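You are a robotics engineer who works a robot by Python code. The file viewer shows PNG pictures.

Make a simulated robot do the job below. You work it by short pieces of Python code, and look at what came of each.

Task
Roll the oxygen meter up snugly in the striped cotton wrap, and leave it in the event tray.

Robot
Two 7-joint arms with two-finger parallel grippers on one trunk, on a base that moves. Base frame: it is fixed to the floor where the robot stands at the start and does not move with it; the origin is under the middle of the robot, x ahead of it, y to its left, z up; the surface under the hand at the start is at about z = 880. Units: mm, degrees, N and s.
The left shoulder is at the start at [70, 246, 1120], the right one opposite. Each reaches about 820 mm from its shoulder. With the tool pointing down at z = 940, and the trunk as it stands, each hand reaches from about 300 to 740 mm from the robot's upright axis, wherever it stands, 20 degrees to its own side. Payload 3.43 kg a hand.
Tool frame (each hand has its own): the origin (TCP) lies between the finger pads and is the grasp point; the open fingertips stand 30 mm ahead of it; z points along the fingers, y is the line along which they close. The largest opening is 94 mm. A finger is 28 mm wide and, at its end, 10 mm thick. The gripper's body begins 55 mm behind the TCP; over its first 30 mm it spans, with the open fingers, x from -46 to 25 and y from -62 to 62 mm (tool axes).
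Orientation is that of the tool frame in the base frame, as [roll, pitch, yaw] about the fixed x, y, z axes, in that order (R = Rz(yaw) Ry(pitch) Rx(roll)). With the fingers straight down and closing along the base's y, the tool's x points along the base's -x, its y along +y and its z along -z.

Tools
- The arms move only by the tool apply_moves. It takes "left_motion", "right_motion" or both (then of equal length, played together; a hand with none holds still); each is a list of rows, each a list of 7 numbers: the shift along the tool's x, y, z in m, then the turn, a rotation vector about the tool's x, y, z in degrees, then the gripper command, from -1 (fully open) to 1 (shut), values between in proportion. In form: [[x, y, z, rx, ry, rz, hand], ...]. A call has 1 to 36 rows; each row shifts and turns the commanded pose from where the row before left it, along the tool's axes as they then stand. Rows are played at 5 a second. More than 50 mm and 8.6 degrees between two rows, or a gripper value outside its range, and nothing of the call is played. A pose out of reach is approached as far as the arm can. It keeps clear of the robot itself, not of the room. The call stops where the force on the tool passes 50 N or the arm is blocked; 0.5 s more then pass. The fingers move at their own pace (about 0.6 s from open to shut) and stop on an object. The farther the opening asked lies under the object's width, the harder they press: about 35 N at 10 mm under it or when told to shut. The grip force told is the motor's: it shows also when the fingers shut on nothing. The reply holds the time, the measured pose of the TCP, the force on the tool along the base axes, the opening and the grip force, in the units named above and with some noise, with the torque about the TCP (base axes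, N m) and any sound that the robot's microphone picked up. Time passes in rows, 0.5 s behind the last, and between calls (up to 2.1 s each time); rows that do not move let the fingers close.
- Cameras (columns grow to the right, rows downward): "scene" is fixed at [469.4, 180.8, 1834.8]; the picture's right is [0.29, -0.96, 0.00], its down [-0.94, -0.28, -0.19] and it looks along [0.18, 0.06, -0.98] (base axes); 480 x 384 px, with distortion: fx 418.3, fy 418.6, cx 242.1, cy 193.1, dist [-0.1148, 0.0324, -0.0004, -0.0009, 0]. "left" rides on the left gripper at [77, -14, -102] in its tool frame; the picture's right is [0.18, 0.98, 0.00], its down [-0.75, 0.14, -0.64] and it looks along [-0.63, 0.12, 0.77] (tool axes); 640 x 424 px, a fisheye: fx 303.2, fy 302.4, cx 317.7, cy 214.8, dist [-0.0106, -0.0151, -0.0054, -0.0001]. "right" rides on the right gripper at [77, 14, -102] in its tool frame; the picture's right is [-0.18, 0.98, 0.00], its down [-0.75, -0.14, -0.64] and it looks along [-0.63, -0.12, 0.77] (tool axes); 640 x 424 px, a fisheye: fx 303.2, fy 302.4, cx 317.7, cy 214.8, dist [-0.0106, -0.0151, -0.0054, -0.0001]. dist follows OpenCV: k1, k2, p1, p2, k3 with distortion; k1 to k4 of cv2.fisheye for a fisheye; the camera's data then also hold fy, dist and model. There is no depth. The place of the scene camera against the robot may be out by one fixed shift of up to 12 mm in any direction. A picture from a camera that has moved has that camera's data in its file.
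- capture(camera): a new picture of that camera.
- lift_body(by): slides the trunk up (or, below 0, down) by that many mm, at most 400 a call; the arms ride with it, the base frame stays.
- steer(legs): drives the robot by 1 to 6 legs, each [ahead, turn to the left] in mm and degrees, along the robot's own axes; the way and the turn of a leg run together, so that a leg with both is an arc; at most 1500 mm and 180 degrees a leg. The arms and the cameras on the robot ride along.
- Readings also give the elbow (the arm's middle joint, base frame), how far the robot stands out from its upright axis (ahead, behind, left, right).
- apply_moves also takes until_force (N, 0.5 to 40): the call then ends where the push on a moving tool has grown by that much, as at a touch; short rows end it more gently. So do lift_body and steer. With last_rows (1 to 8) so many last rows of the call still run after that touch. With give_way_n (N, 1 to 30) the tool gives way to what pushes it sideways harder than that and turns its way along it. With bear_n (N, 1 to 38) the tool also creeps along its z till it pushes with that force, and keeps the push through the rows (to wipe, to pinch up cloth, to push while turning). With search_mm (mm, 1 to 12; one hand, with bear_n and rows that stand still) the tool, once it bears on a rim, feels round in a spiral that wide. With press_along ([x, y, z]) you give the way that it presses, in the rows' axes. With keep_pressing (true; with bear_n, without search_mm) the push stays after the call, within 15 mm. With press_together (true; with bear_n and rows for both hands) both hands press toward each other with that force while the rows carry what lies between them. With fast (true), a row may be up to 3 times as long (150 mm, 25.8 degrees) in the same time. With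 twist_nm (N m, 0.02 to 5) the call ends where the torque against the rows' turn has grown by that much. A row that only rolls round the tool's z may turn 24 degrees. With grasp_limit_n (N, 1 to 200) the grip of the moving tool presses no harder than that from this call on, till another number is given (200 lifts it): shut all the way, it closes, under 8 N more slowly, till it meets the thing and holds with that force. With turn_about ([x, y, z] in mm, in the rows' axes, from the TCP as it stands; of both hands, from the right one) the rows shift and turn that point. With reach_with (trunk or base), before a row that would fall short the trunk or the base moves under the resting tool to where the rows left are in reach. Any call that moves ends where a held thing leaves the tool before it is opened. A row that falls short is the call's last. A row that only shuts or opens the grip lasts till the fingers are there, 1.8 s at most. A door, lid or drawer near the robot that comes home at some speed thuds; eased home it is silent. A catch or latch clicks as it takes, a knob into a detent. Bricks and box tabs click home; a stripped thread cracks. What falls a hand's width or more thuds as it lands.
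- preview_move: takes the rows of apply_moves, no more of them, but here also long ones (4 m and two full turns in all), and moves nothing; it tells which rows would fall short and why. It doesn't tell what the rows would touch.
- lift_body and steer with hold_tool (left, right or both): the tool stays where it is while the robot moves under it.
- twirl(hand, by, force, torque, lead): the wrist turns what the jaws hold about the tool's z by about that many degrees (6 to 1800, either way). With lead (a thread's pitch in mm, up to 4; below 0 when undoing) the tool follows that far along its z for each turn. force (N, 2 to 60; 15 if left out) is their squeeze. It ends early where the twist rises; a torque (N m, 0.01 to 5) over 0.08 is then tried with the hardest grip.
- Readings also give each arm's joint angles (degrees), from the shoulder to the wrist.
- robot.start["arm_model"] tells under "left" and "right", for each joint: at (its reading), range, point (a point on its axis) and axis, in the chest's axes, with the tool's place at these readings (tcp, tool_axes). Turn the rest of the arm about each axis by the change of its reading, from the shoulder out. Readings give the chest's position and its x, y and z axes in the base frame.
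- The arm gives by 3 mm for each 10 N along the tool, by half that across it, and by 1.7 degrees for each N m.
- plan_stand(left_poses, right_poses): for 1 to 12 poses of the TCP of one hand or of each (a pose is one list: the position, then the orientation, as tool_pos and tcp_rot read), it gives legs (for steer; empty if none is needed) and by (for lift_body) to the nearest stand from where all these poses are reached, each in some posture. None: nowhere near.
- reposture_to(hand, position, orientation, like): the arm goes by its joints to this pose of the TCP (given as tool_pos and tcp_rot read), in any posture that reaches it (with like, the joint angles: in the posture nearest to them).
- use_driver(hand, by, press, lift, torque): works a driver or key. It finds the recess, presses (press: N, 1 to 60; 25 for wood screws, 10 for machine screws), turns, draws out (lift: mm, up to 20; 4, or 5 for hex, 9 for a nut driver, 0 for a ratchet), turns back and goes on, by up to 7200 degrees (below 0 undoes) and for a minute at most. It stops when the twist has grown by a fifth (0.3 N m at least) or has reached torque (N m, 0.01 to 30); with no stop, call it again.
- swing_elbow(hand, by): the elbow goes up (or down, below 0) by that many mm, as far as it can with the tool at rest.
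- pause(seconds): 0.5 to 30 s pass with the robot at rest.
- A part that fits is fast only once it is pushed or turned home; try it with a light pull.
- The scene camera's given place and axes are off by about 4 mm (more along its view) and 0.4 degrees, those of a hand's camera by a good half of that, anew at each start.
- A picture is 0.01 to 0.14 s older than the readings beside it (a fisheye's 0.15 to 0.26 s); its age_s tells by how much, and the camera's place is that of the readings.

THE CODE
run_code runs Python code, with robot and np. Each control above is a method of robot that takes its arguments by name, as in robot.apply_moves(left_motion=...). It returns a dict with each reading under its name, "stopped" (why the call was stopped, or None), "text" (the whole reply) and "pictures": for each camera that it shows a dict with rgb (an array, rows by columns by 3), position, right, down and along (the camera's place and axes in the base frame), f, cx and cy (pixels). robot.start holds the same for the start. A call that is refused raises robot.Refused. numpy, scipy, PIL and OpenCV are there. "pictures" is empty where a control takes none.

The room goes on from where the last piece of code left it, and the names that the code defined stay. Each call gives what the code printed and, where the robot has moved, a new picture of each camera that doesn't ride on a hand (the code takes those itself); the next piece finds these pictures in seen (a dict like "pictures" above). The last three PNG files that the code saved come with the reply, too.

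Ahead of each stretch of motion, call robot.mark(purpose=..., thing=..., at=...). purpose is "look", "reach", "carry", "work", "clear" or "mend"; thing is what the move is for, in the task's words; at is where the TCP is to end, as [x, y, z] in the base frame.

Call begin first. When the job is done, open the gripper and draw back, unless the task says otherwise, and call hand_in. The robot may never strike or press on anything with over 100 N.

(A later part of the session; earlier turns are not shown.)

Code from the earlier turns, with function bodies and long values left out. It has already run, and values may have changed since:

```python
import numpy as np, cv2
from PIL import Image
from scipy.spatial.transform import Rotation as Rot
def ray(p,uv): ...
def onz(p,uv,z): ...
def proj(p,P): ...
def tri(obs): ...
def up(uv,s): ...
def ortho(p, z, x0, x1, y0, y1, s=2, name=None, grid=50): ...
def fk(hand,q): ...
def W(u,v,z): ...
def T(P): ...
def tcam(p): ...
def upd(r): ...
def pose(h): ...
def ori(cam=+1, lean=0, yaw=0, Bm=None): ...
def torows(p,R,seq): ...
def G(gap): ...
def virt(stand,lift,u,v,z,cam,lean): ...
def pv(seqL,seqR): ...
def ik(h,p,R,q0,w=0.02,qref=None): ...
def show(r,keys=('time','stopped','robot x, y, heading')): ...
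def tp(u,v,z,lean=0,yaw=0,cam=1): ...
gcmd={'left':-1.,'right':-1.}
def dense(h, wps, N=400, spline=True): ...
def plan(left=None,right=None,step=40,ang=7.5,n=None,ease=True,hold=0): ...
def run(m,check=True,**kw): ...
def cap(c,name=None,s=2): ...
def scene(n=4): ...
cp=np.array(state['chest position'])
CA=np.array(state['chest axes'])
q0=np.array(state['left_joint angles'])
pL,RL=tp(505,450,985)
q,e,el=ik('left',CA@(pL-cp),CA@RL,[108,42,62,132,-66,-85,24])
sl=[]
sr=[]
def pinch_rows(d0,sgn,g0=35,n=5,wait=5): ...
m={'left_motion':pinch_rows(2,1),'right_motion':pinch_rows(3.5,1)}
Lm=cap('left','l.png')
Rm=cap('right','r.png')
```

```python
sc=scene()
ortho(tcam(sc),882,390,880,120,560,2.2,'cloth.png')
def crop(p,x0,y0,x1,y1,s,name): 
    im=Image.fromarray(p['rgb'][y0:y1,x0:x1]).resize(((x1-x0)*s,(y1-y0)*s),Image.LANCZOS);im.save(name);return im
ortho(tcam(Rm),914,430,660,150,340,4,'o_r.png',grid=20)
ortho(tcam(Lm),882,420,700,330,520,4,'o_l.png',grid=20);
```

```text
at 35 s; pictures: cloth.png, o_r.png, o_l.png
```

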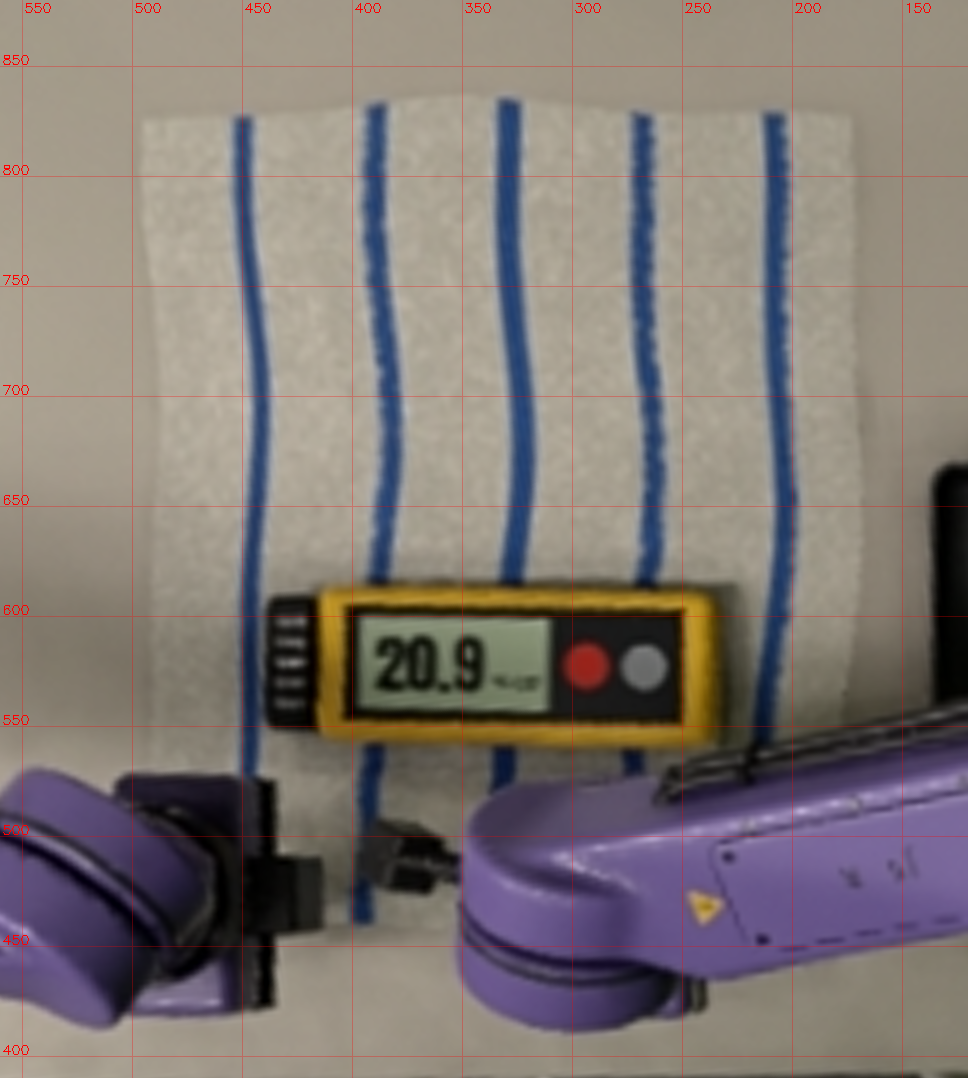

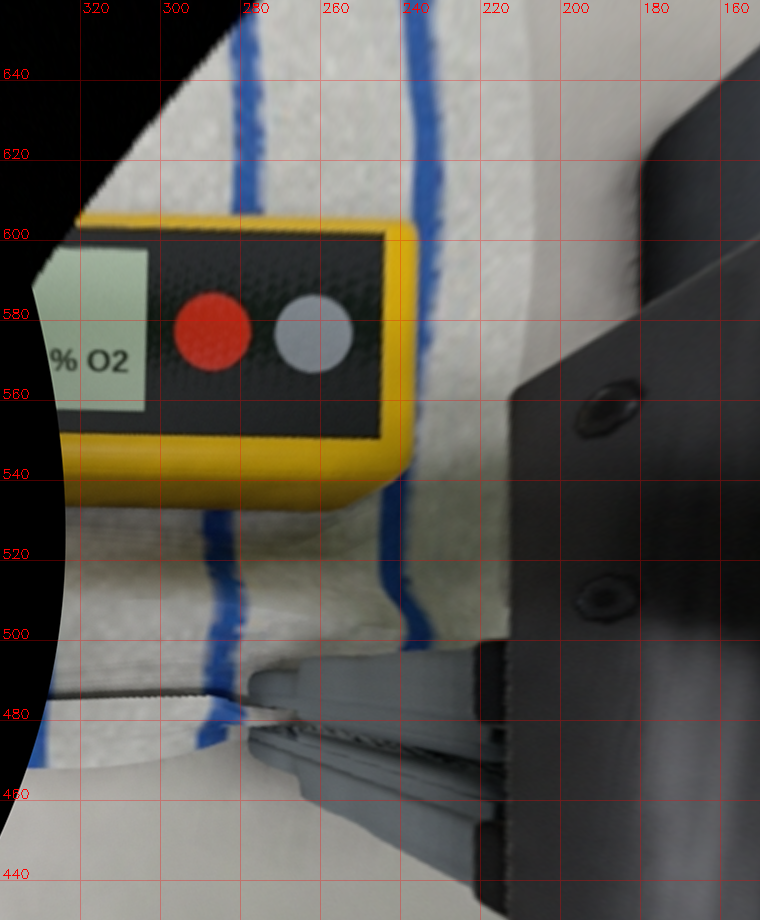

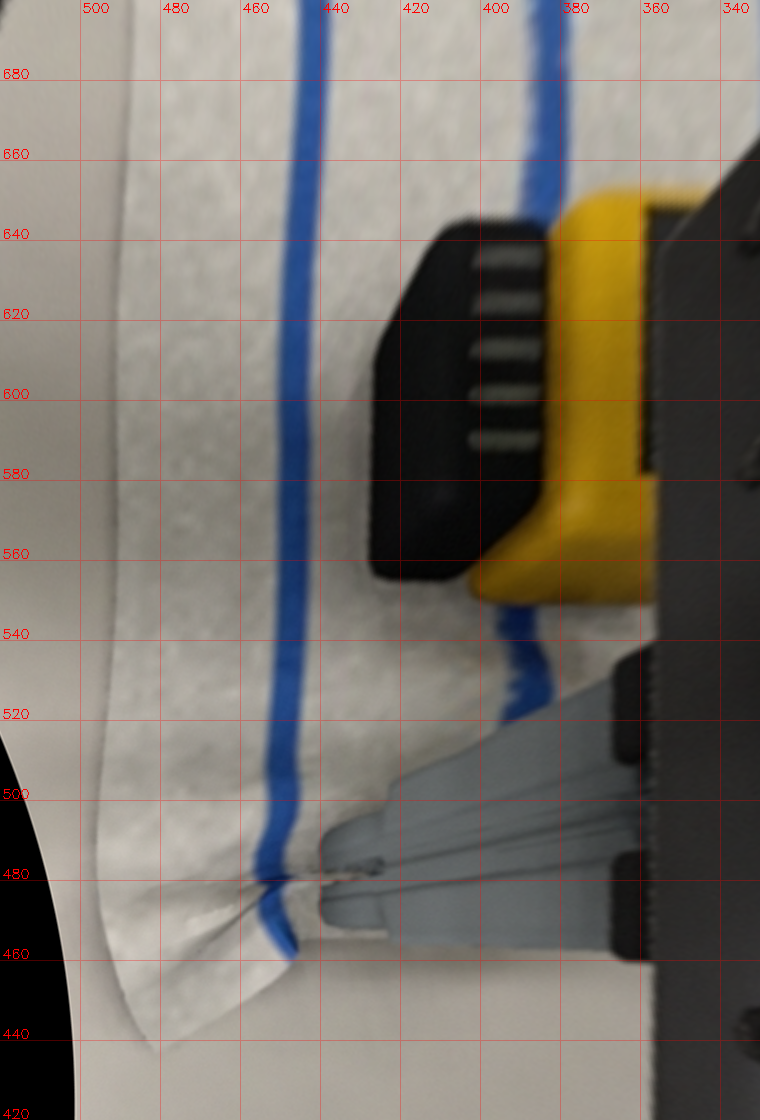

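```python
robot.mark(purpose='work',thing='striped cotton wrap, fold the near end over the meter',at=W(610,248,945).tolist())
arc=[(483,903,4),(497,932,12),(521,950,22),(548,954,32),(570,946,42)]
m=plan(left=[(*tp(u,425.5,z,l),1) for u,z,l in arc],right=[(*tp(u,248.5,z,l),1) for u,z,l in arc],step=12,ang=4.5)
print(len(m['left_motion']))
r=run(m)
Lm=cap('left','l.png');Rm=cap('right','r.png')
```

```text
15
{'time': 38.4, 'stopped': None, 'robot x, y, heading': [107.1, 350.2, 13.0]}
left tcp [591.9 426.7 965.8] tip [572.  426.8 943.4] z [-0.664, 0.004, -0.748] x [0.002, 1.0, 0.003] F [ 0.3 -1.2  0.1] gap 2.3 16.9 q [  98.   23.   59.   84.  -10. -110.   -7.] el [ 521.  659. 1251.]
right tcp [590.4 248.6 964.3] tip [570.5 248.4 941.9] z [-0.665, -0.008, -0.747] x [-0.003, 1.0, -0.007] F [-0.5  1.6  0.1] gap 2.7 16.9 q [ 91.  22.  68.  83.  92. 113. -73.] el [ 534.   -7. 1226.]
["left joints allow a turn about the tool's z of: [210.0, -220.0]", "right joints allow a turn about the tool's z of: [240.0, -90.0]"] chest [ 182.1  319.1 1231.5]
at 39 s; pictures: scene, l.png, r.png
```

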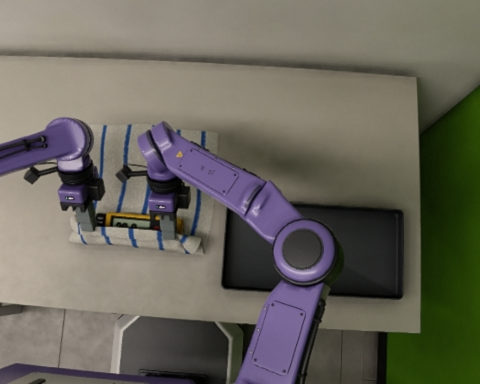

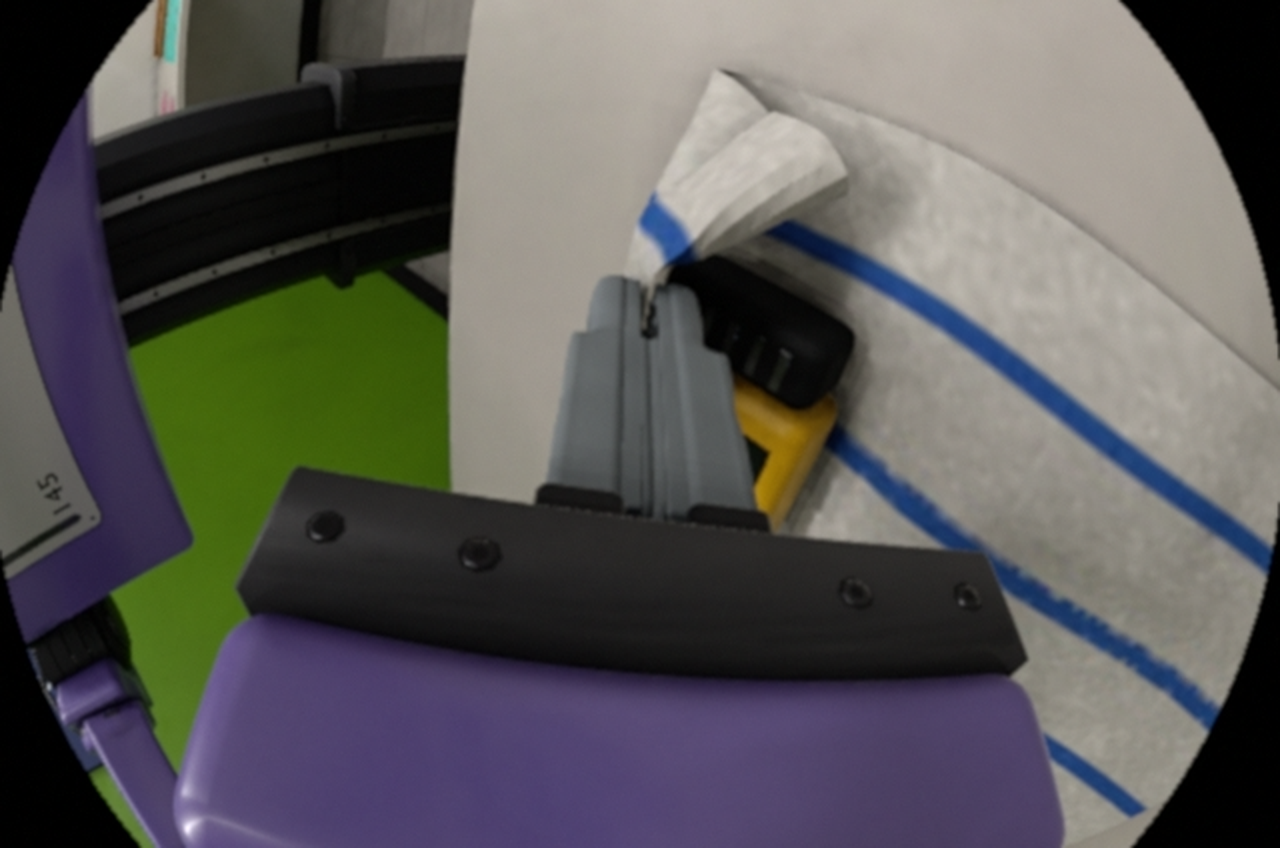

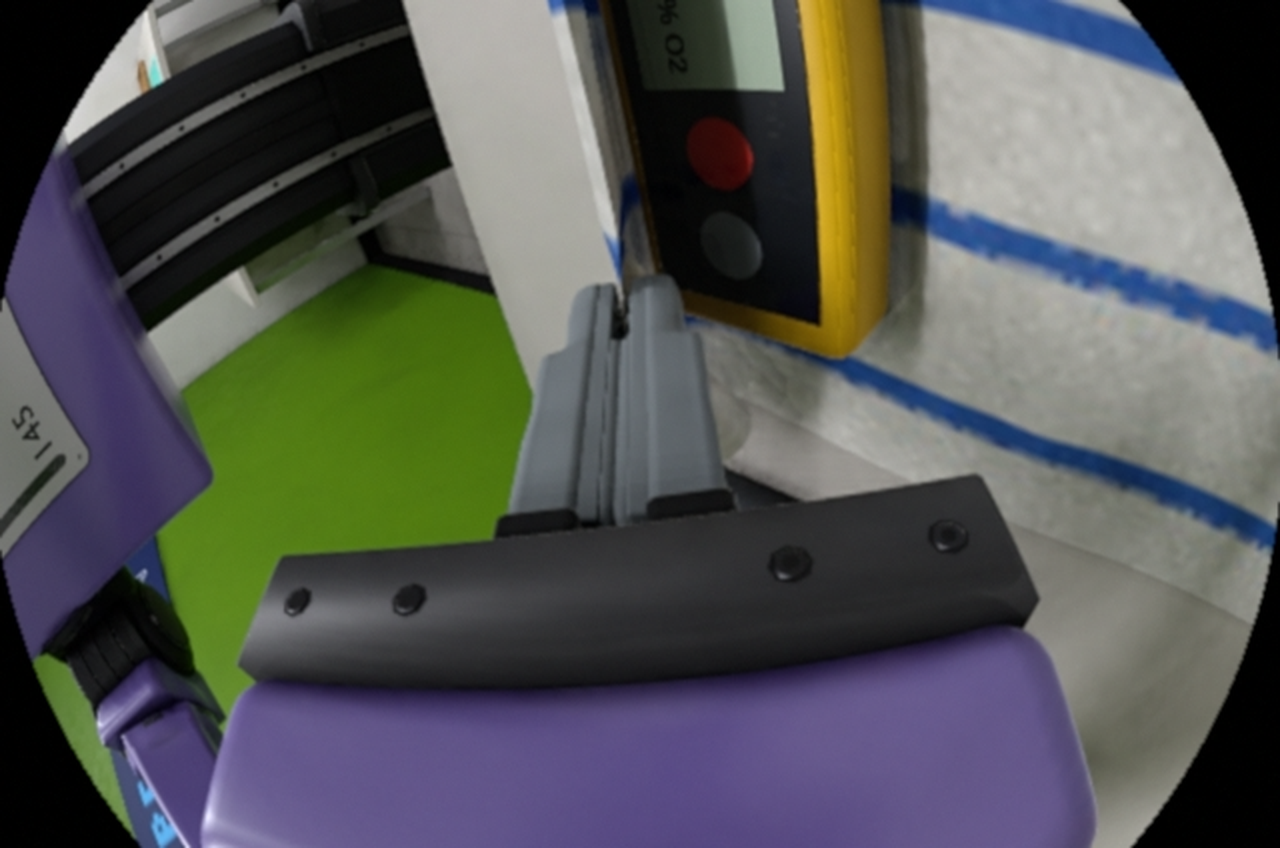

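```python
sc=scene()
ortho(tcam(sc),910,470,700,120,560,3.2,'cloth.png',grid=20)
crop(Rm,240,0,480,240,5,'r.png');crop(Lm,270,10,490,240,5,'l.png')
for nm,uv in(('red',(720,154)),('grey',(731,246))): print(nm,T(onz(Rm,[up(uv,2)],914)))
```

```text
red [[580.3 286.9 914. ]]
grey [[579.8 261.5 914. ]]
at 39 s; pictures: cloth.png, r.png, l.png
```

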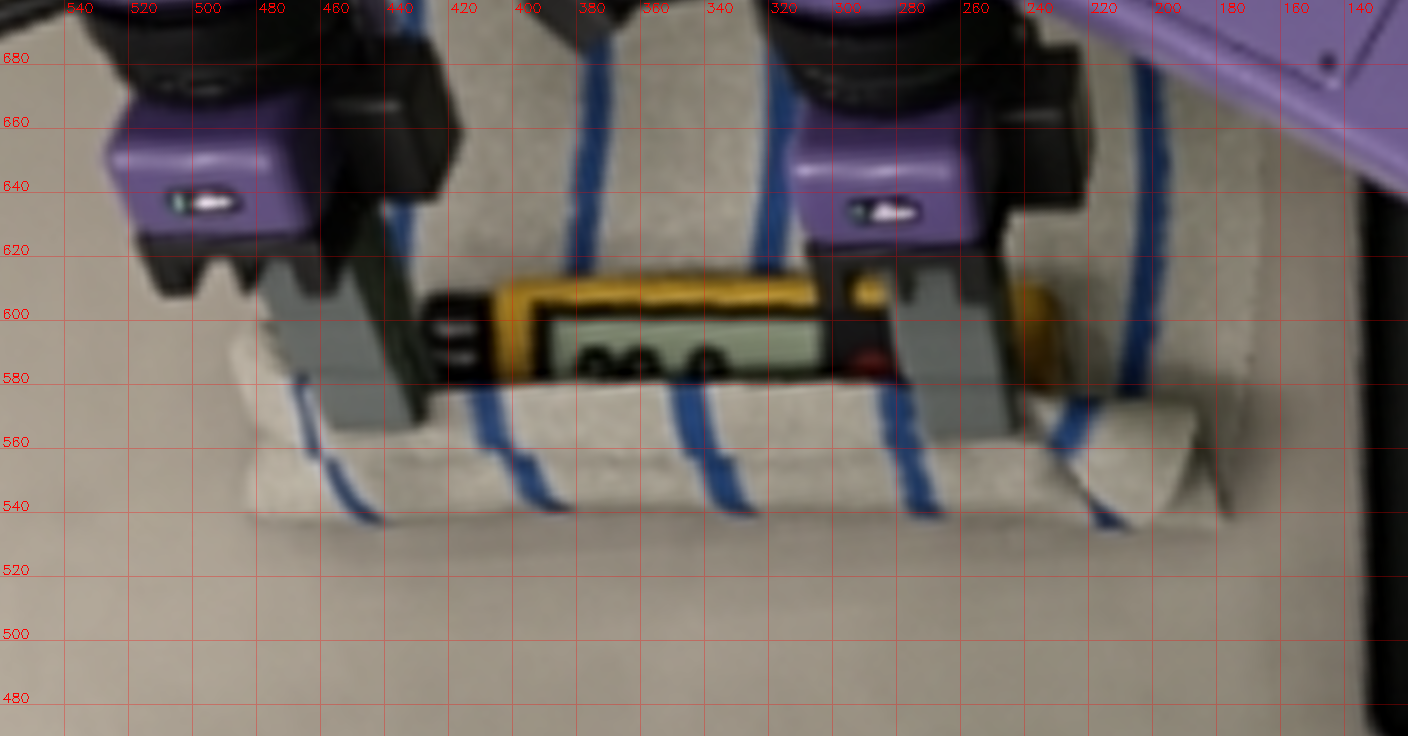

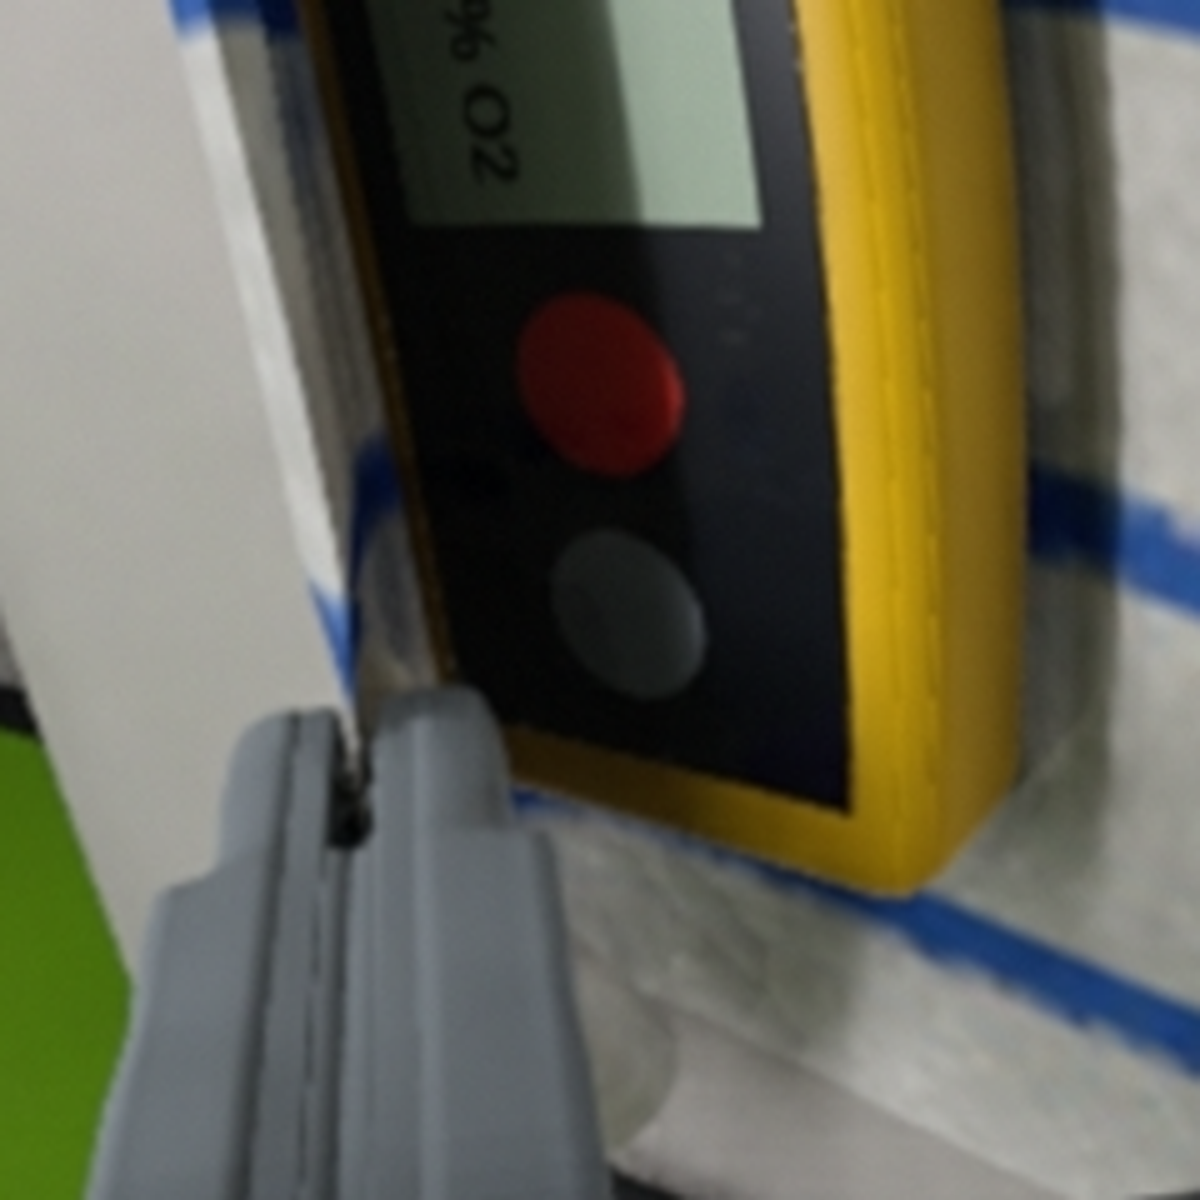

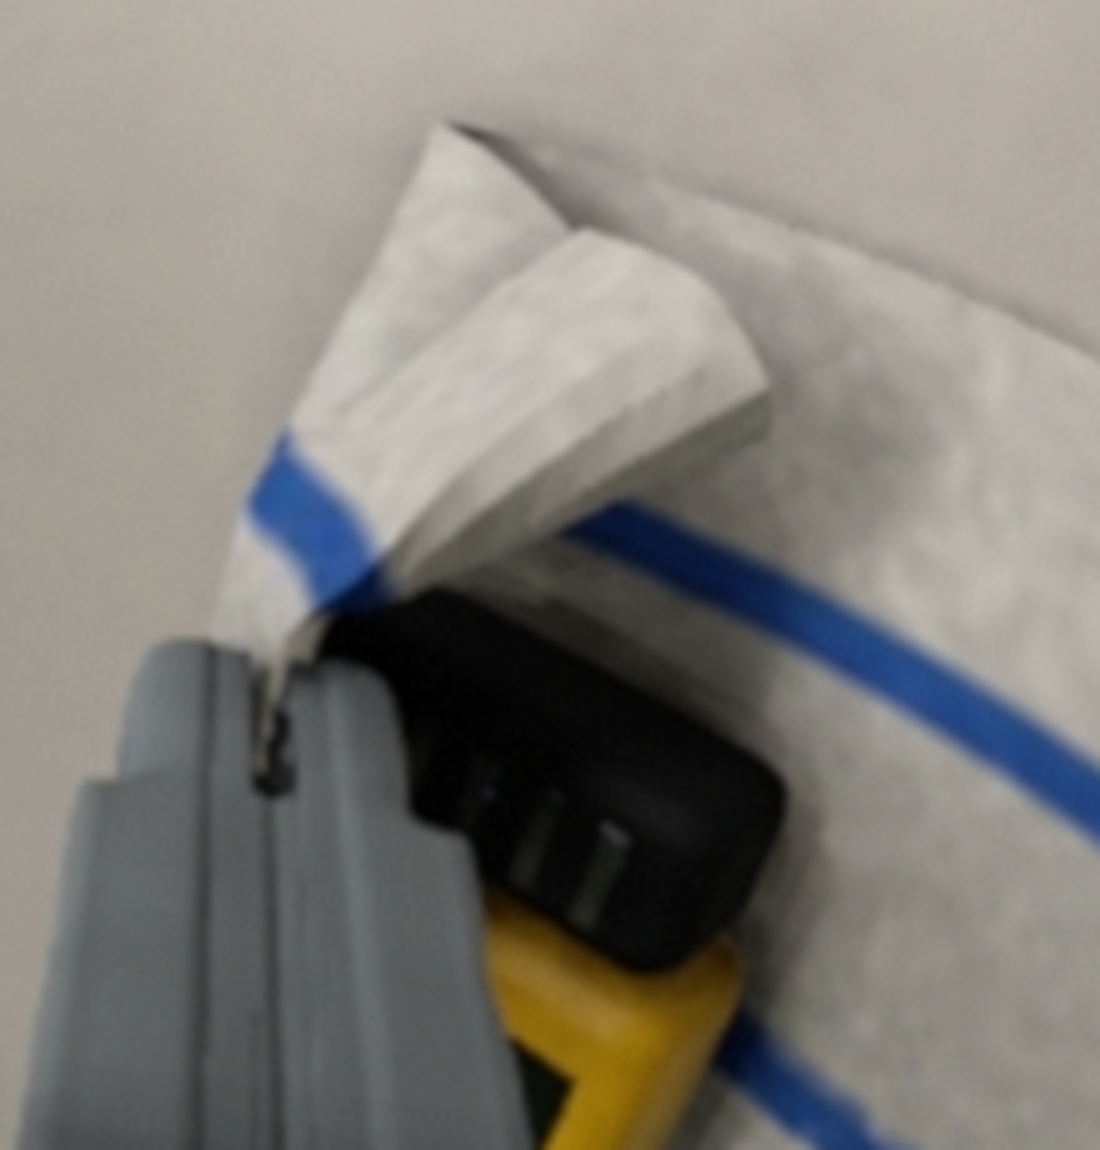

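```python
arc=[(585,936,50),(595,927,56)]
m=plan(left=[(*tp(u,425.5,z,l),1) for u,z,l in arc],right=[(*tp(u,248.5,z,l),1) for u,z,l in arc],step=8,ang=4)
r=run(m)
Lm=cap('left','l.png');Rm=cap('right','r.png');sc=scene()
ortho(tcam(sc),910,470,700,120,560,3.2,'cloth.png',grid=20);
```

```text
{'time': 40.9, 'stopped': None, 'robot x, y, heading': [107.1, 350.2, 13.0]}
left tcp [619.2 425.3 944.1] tip [594.4 425.2 927.3] z [-0.828, -0.006, -0.561] x [-0.003, 1.0, -0.005] F [-0.1 -0.9  0.2] gap 2.3 17.3 q [  89.   10.   55.   57.   14. -133.   -5.] el [ 535.  598. 1210.]
right tcp [618.7 249.  943.1] tip [593.8 248.9 926.4] z [-0.83, -0.002, -0.558] x [0.0, 1.0, -0.003] F [-0.4  1.1 -0.2] gap 2.7 17.0 q [ 86.  10.  60.  57.  94. 133. -98.] el [ 542.   57. 1200.]
["left joints allow a turn about the tool's z of: [200.0, -210.0]", "right joints allow a turn about the tool's z of: [270.0, -70.0]"] chest [ 182.1  319.1 1231.5]
at 41 s; pictures: scene, l.png, r.png, cloth.png
```

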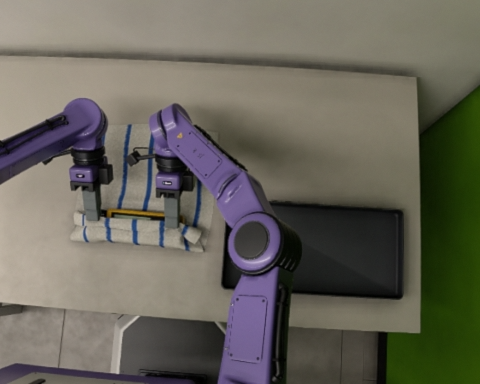

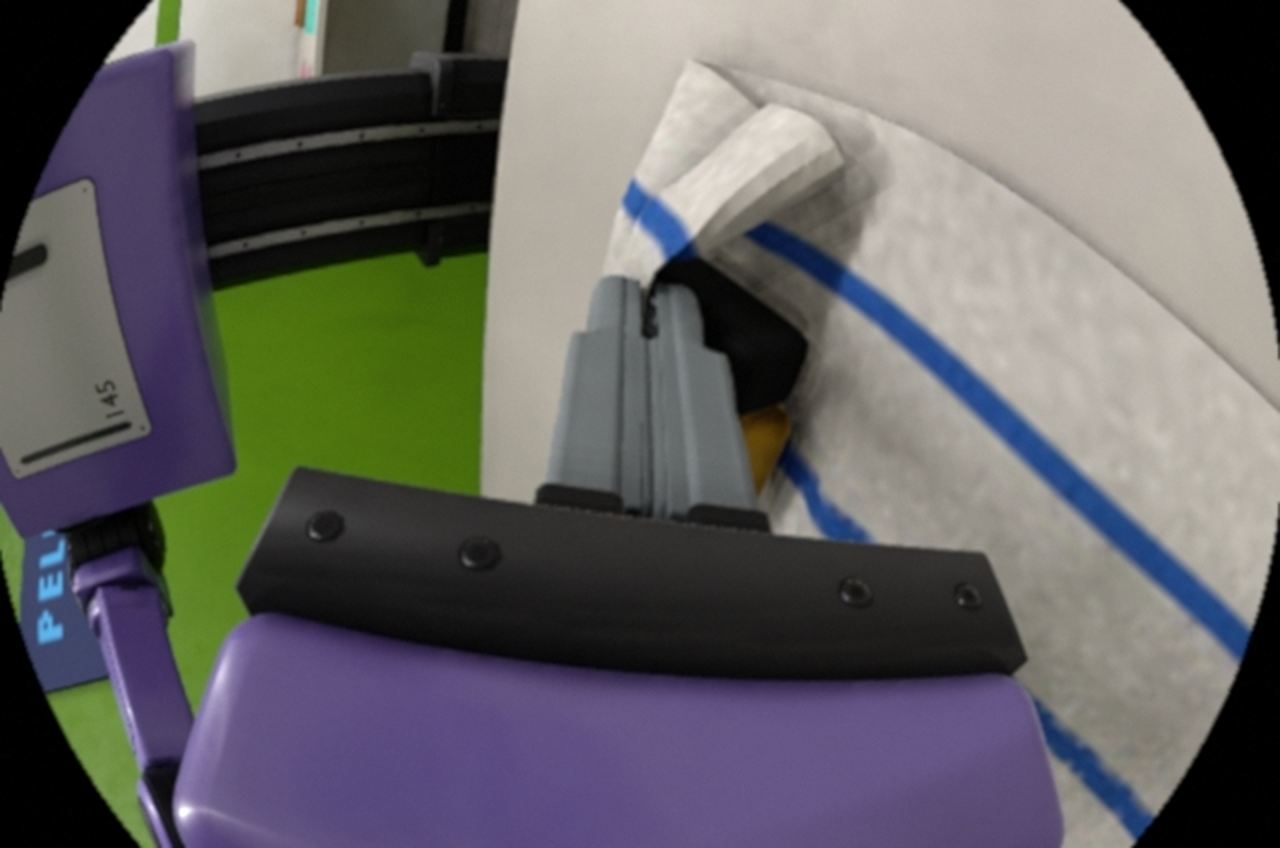

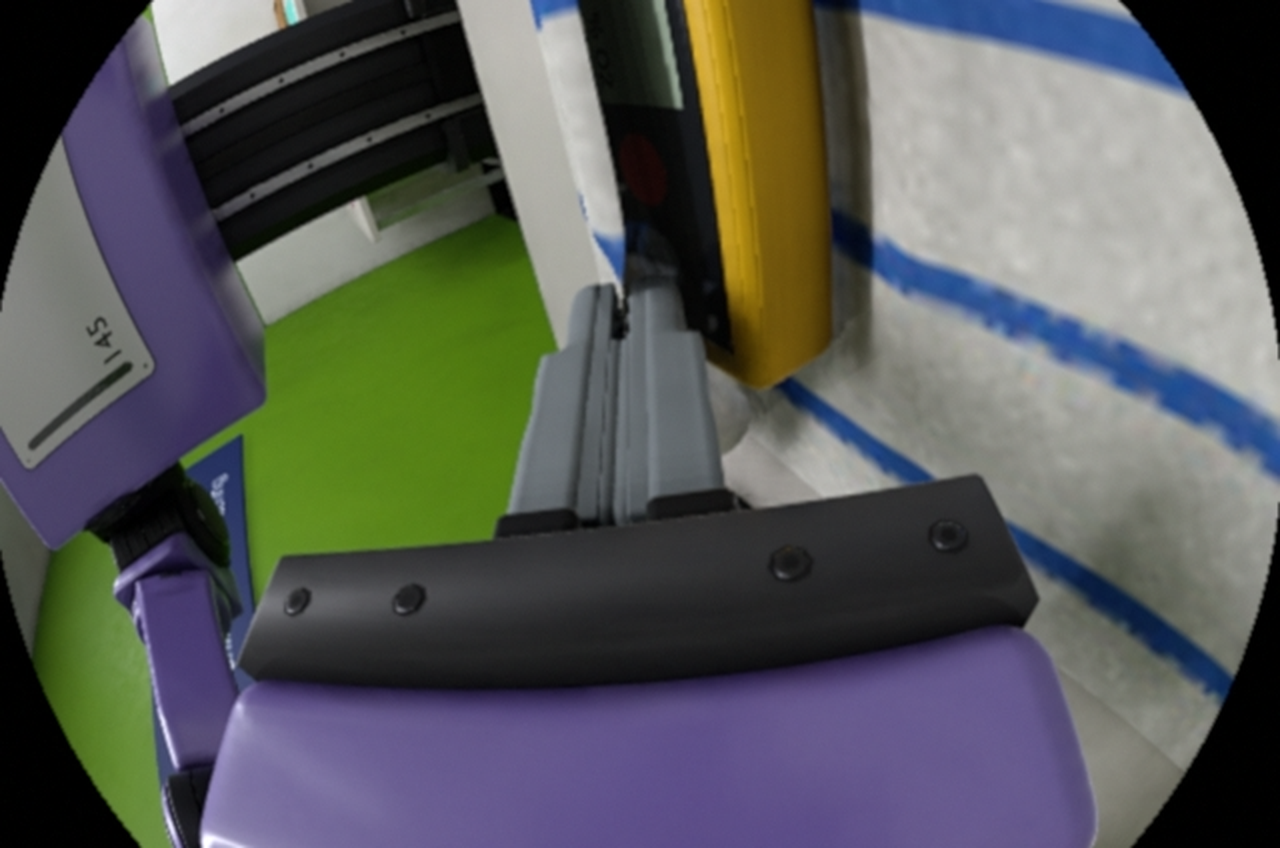

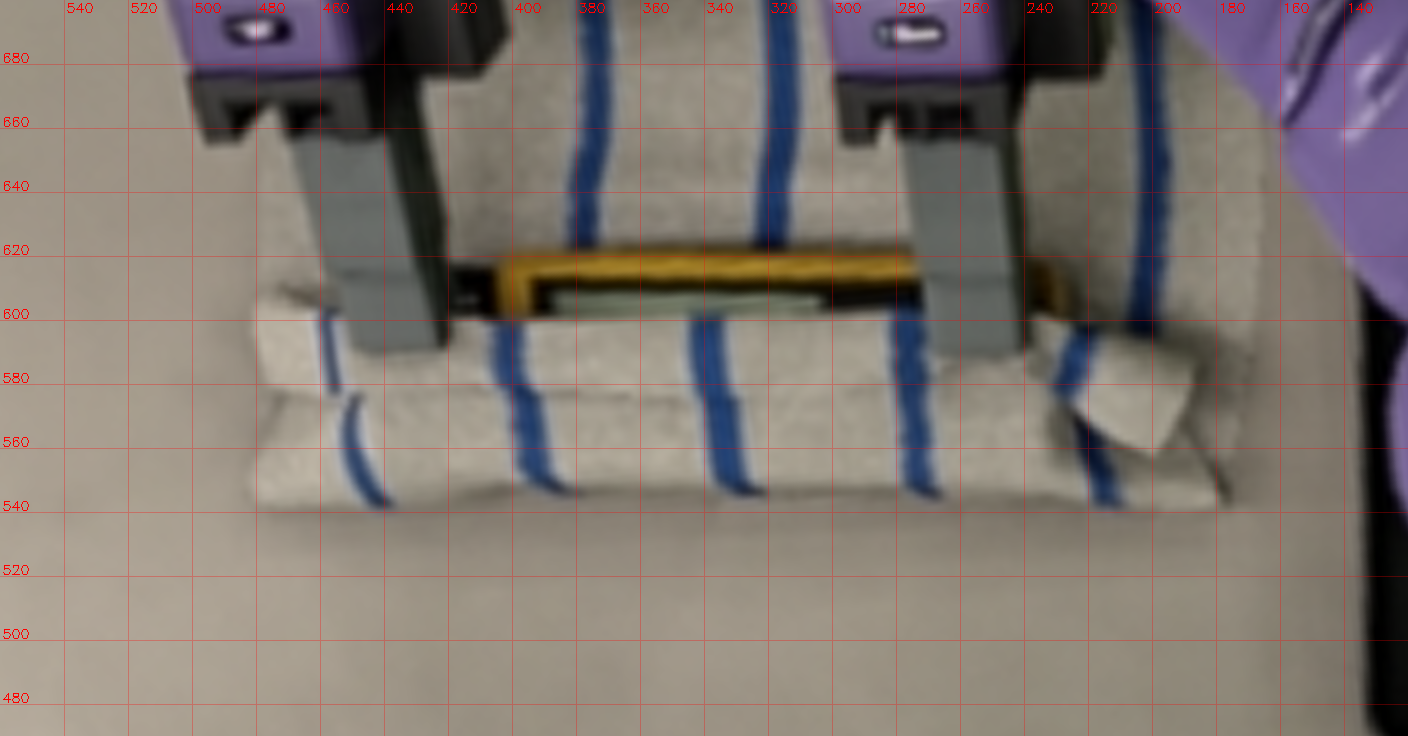

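```python
robot.mark(purpose='clear',thing='striped cotton wrap, near end',at=W(612,249,953).tolist())
rows=[[0,-.005,0,0,0,0,G(13)],[0,-.006,0,0,0,0,G(26)],[0,0,0,0,0,0,G(26)]]
r=run({'left_motion':rows,'right_motion':rows})
Lm=cap('left','l.png');Rm=cap('right','r.png');sc=scene()
ortho(tcam(sc),910,470,700,120,560,3.2,'cloth.png',grid=20);
```

```text
{'time': 41.9, 'stopped': None, 'robot x, y, heading': [107.1, 350.2, 13.0]}
left tcp [613.  425.3 952.4] tip [588.2 425.1 935.5] z [-0.827, -0.007, -0.562] x [-0.005, 1.0, -0.005] F [-0.4 -0.1  0.3] gap 26.1 0.1 q [  90.   12.   56.   61.   12. -132.   -4.] el [ 536.  608. 1214.]
right tcp [612.6 248.5 954.3] tip [587.7 248.4 937.5] z [-0.829, -0.003, -0.559] x [-0.003, 1.0, -0.0] F [-0.4 -0.3 -0.3] gap 25.4 0.1 q [ 88.  12.  61.  60.  94. 132. -96.] el [ 547.   50. 1206.]
["left joints allow a turn about the tool's z of: [200.0, -210.0]", "right joints allow a turn about the tool's z of: [270.0, -70.0]"] chest [ 181.9  319.2 1231.2]
at 42 s; pictures: scene, l.png, r.png, cloth.png
```

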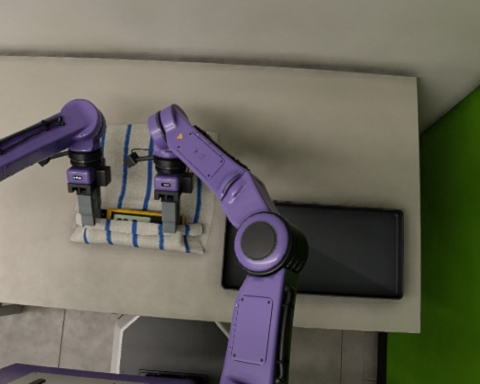

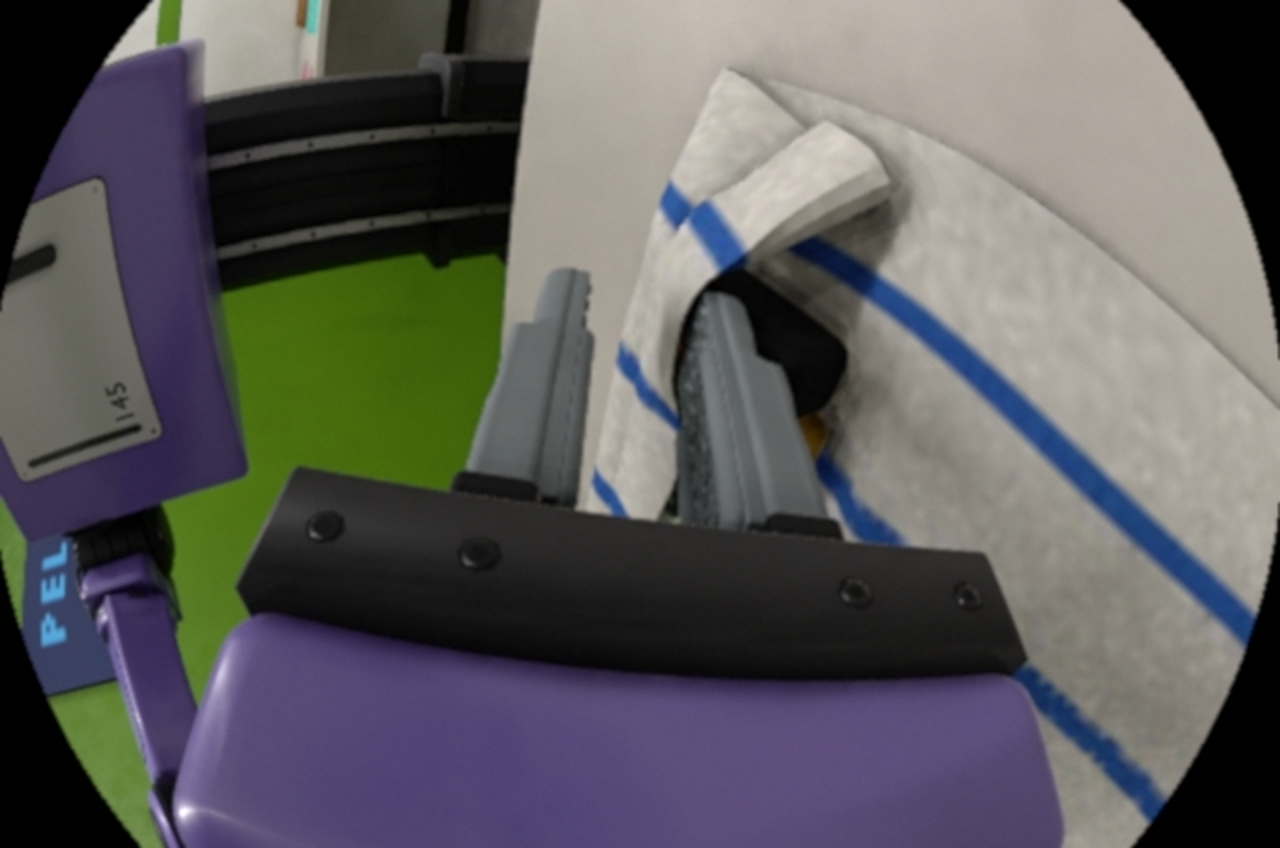

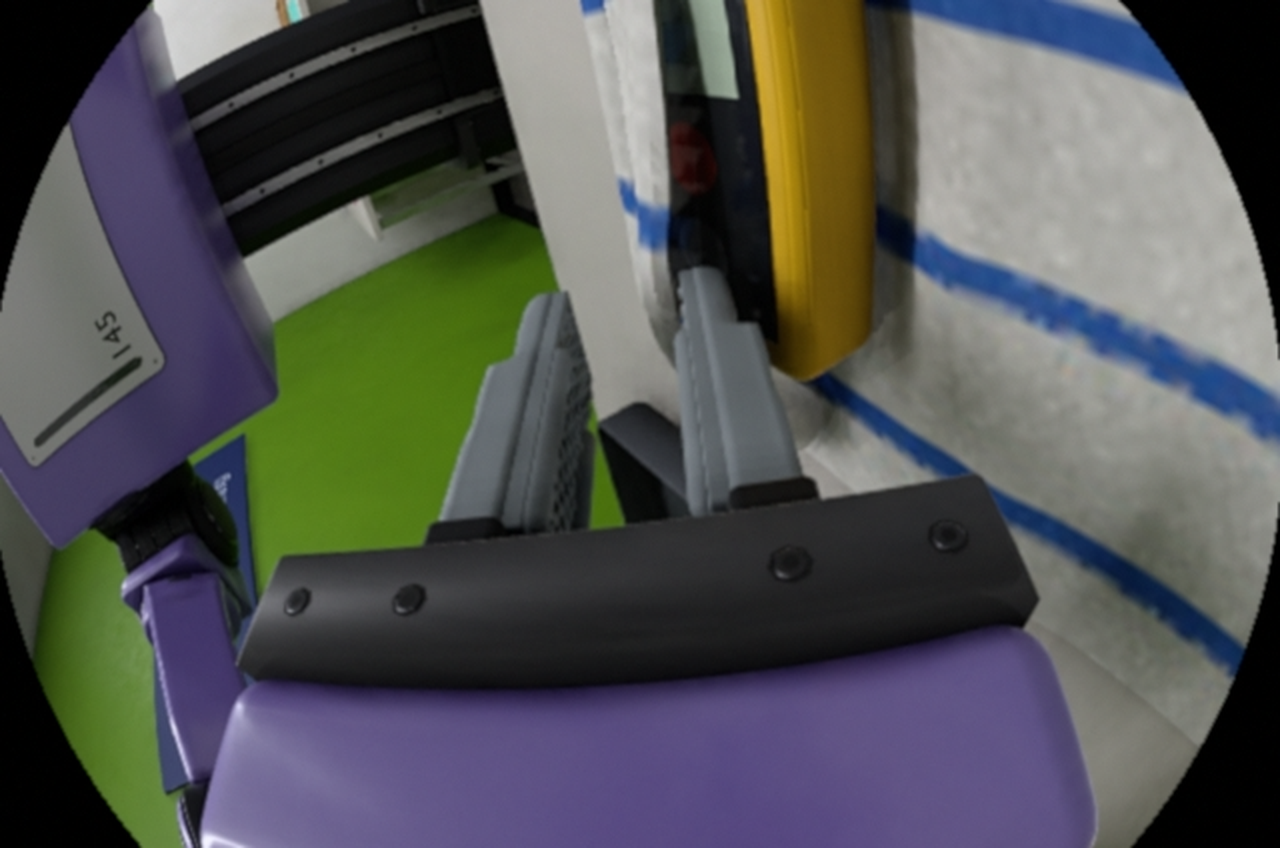

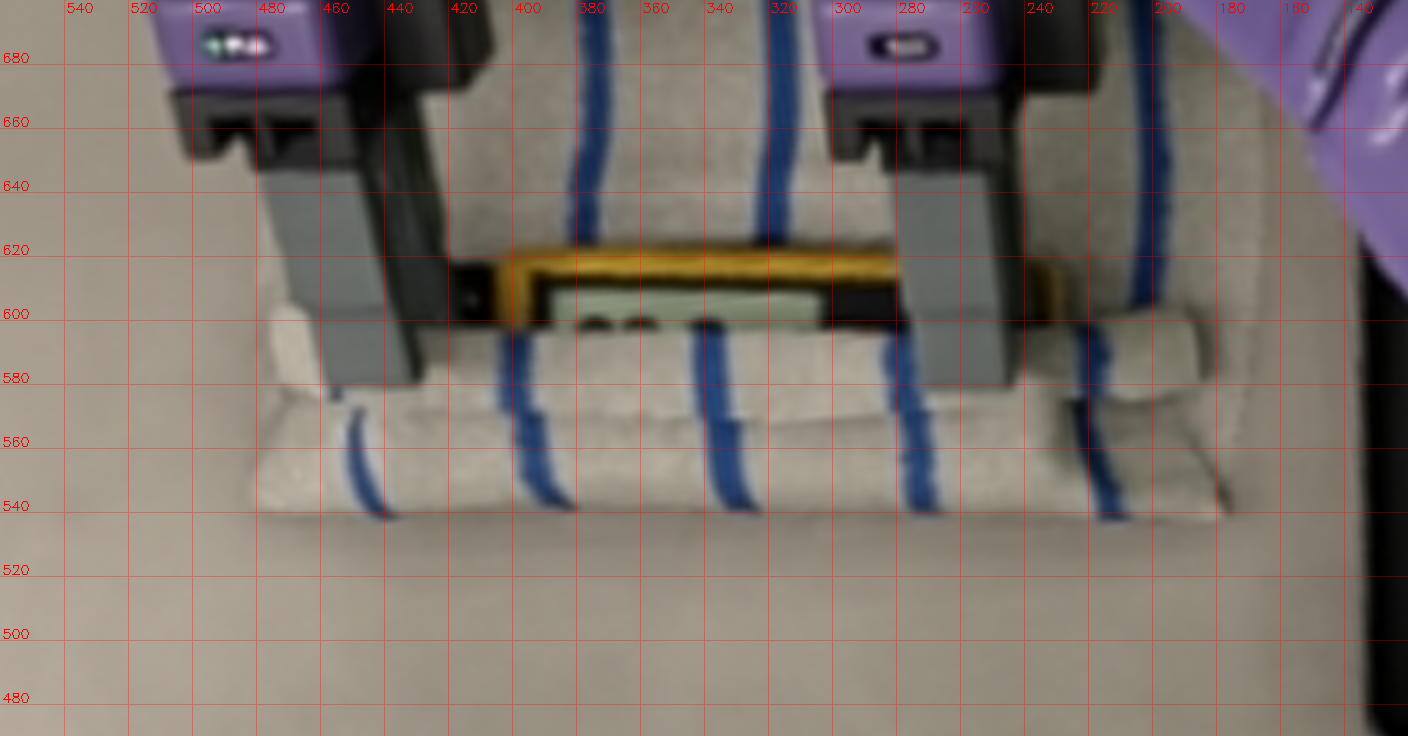

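```python
robot.mark(purpose='work',thing='striped cotton wrap, smooth the near end over the meter',at=W(670,245,944).tolist())
wp=[(600,943,35,45),(609,930,15,64),(609,917,10,64)]
m=plan(left=[(*tp(u-1,421,z,l),G(g)) for u,z,l,g in wp],right=[(*tp(u,245,z,l),G(g)) for u,z,l,g in wp],step=12,ang=6)
r=run(m)
Lm=cap('left','l.png');Rm=cap('right','r.png');sc=scene()
ortho(tcam(sc),910,470,700,120,560,3.2,'cloth.png',grid=20);
```

```text
{'time': 44.8, 'stopped': None, 'robot x, y, heading': [107.1, 350.2, 13.0]}
left tcp [614.4 420.  951. ] tip [609.  420.  921.5] z [-0.179, 0.002, -0.984] x [0.0, 1.0, 0.002] F [ 1.3 -0.3 -1.1] gap 64.3 0.1 q [104.  30.  60. 103. -49. -82.  -2.] el [ 506.  693. 1276.]
right tcp [615.9 244.3 946.4] tip [610.6 244.3 916.9] z [-0.175, -0.001, -0.985] x [0.005, 1.0, -0.002] F [ 0.2 -0.2 -0.5] gap 63.8 0.1 q [ 95.  31.  69. 102.  74.  89. -47.] el [ 522.  -49. 1240.]
["left joints allow a turn about the tool's z of: [210.0, -230.0]", "right joints allow a turn about the tool's z of: [270.0, -120.0]"] chest [ 182.2  318.7 1227.8]
at 45 s; pictures: scene, l.png, r.png, cloth.png
```

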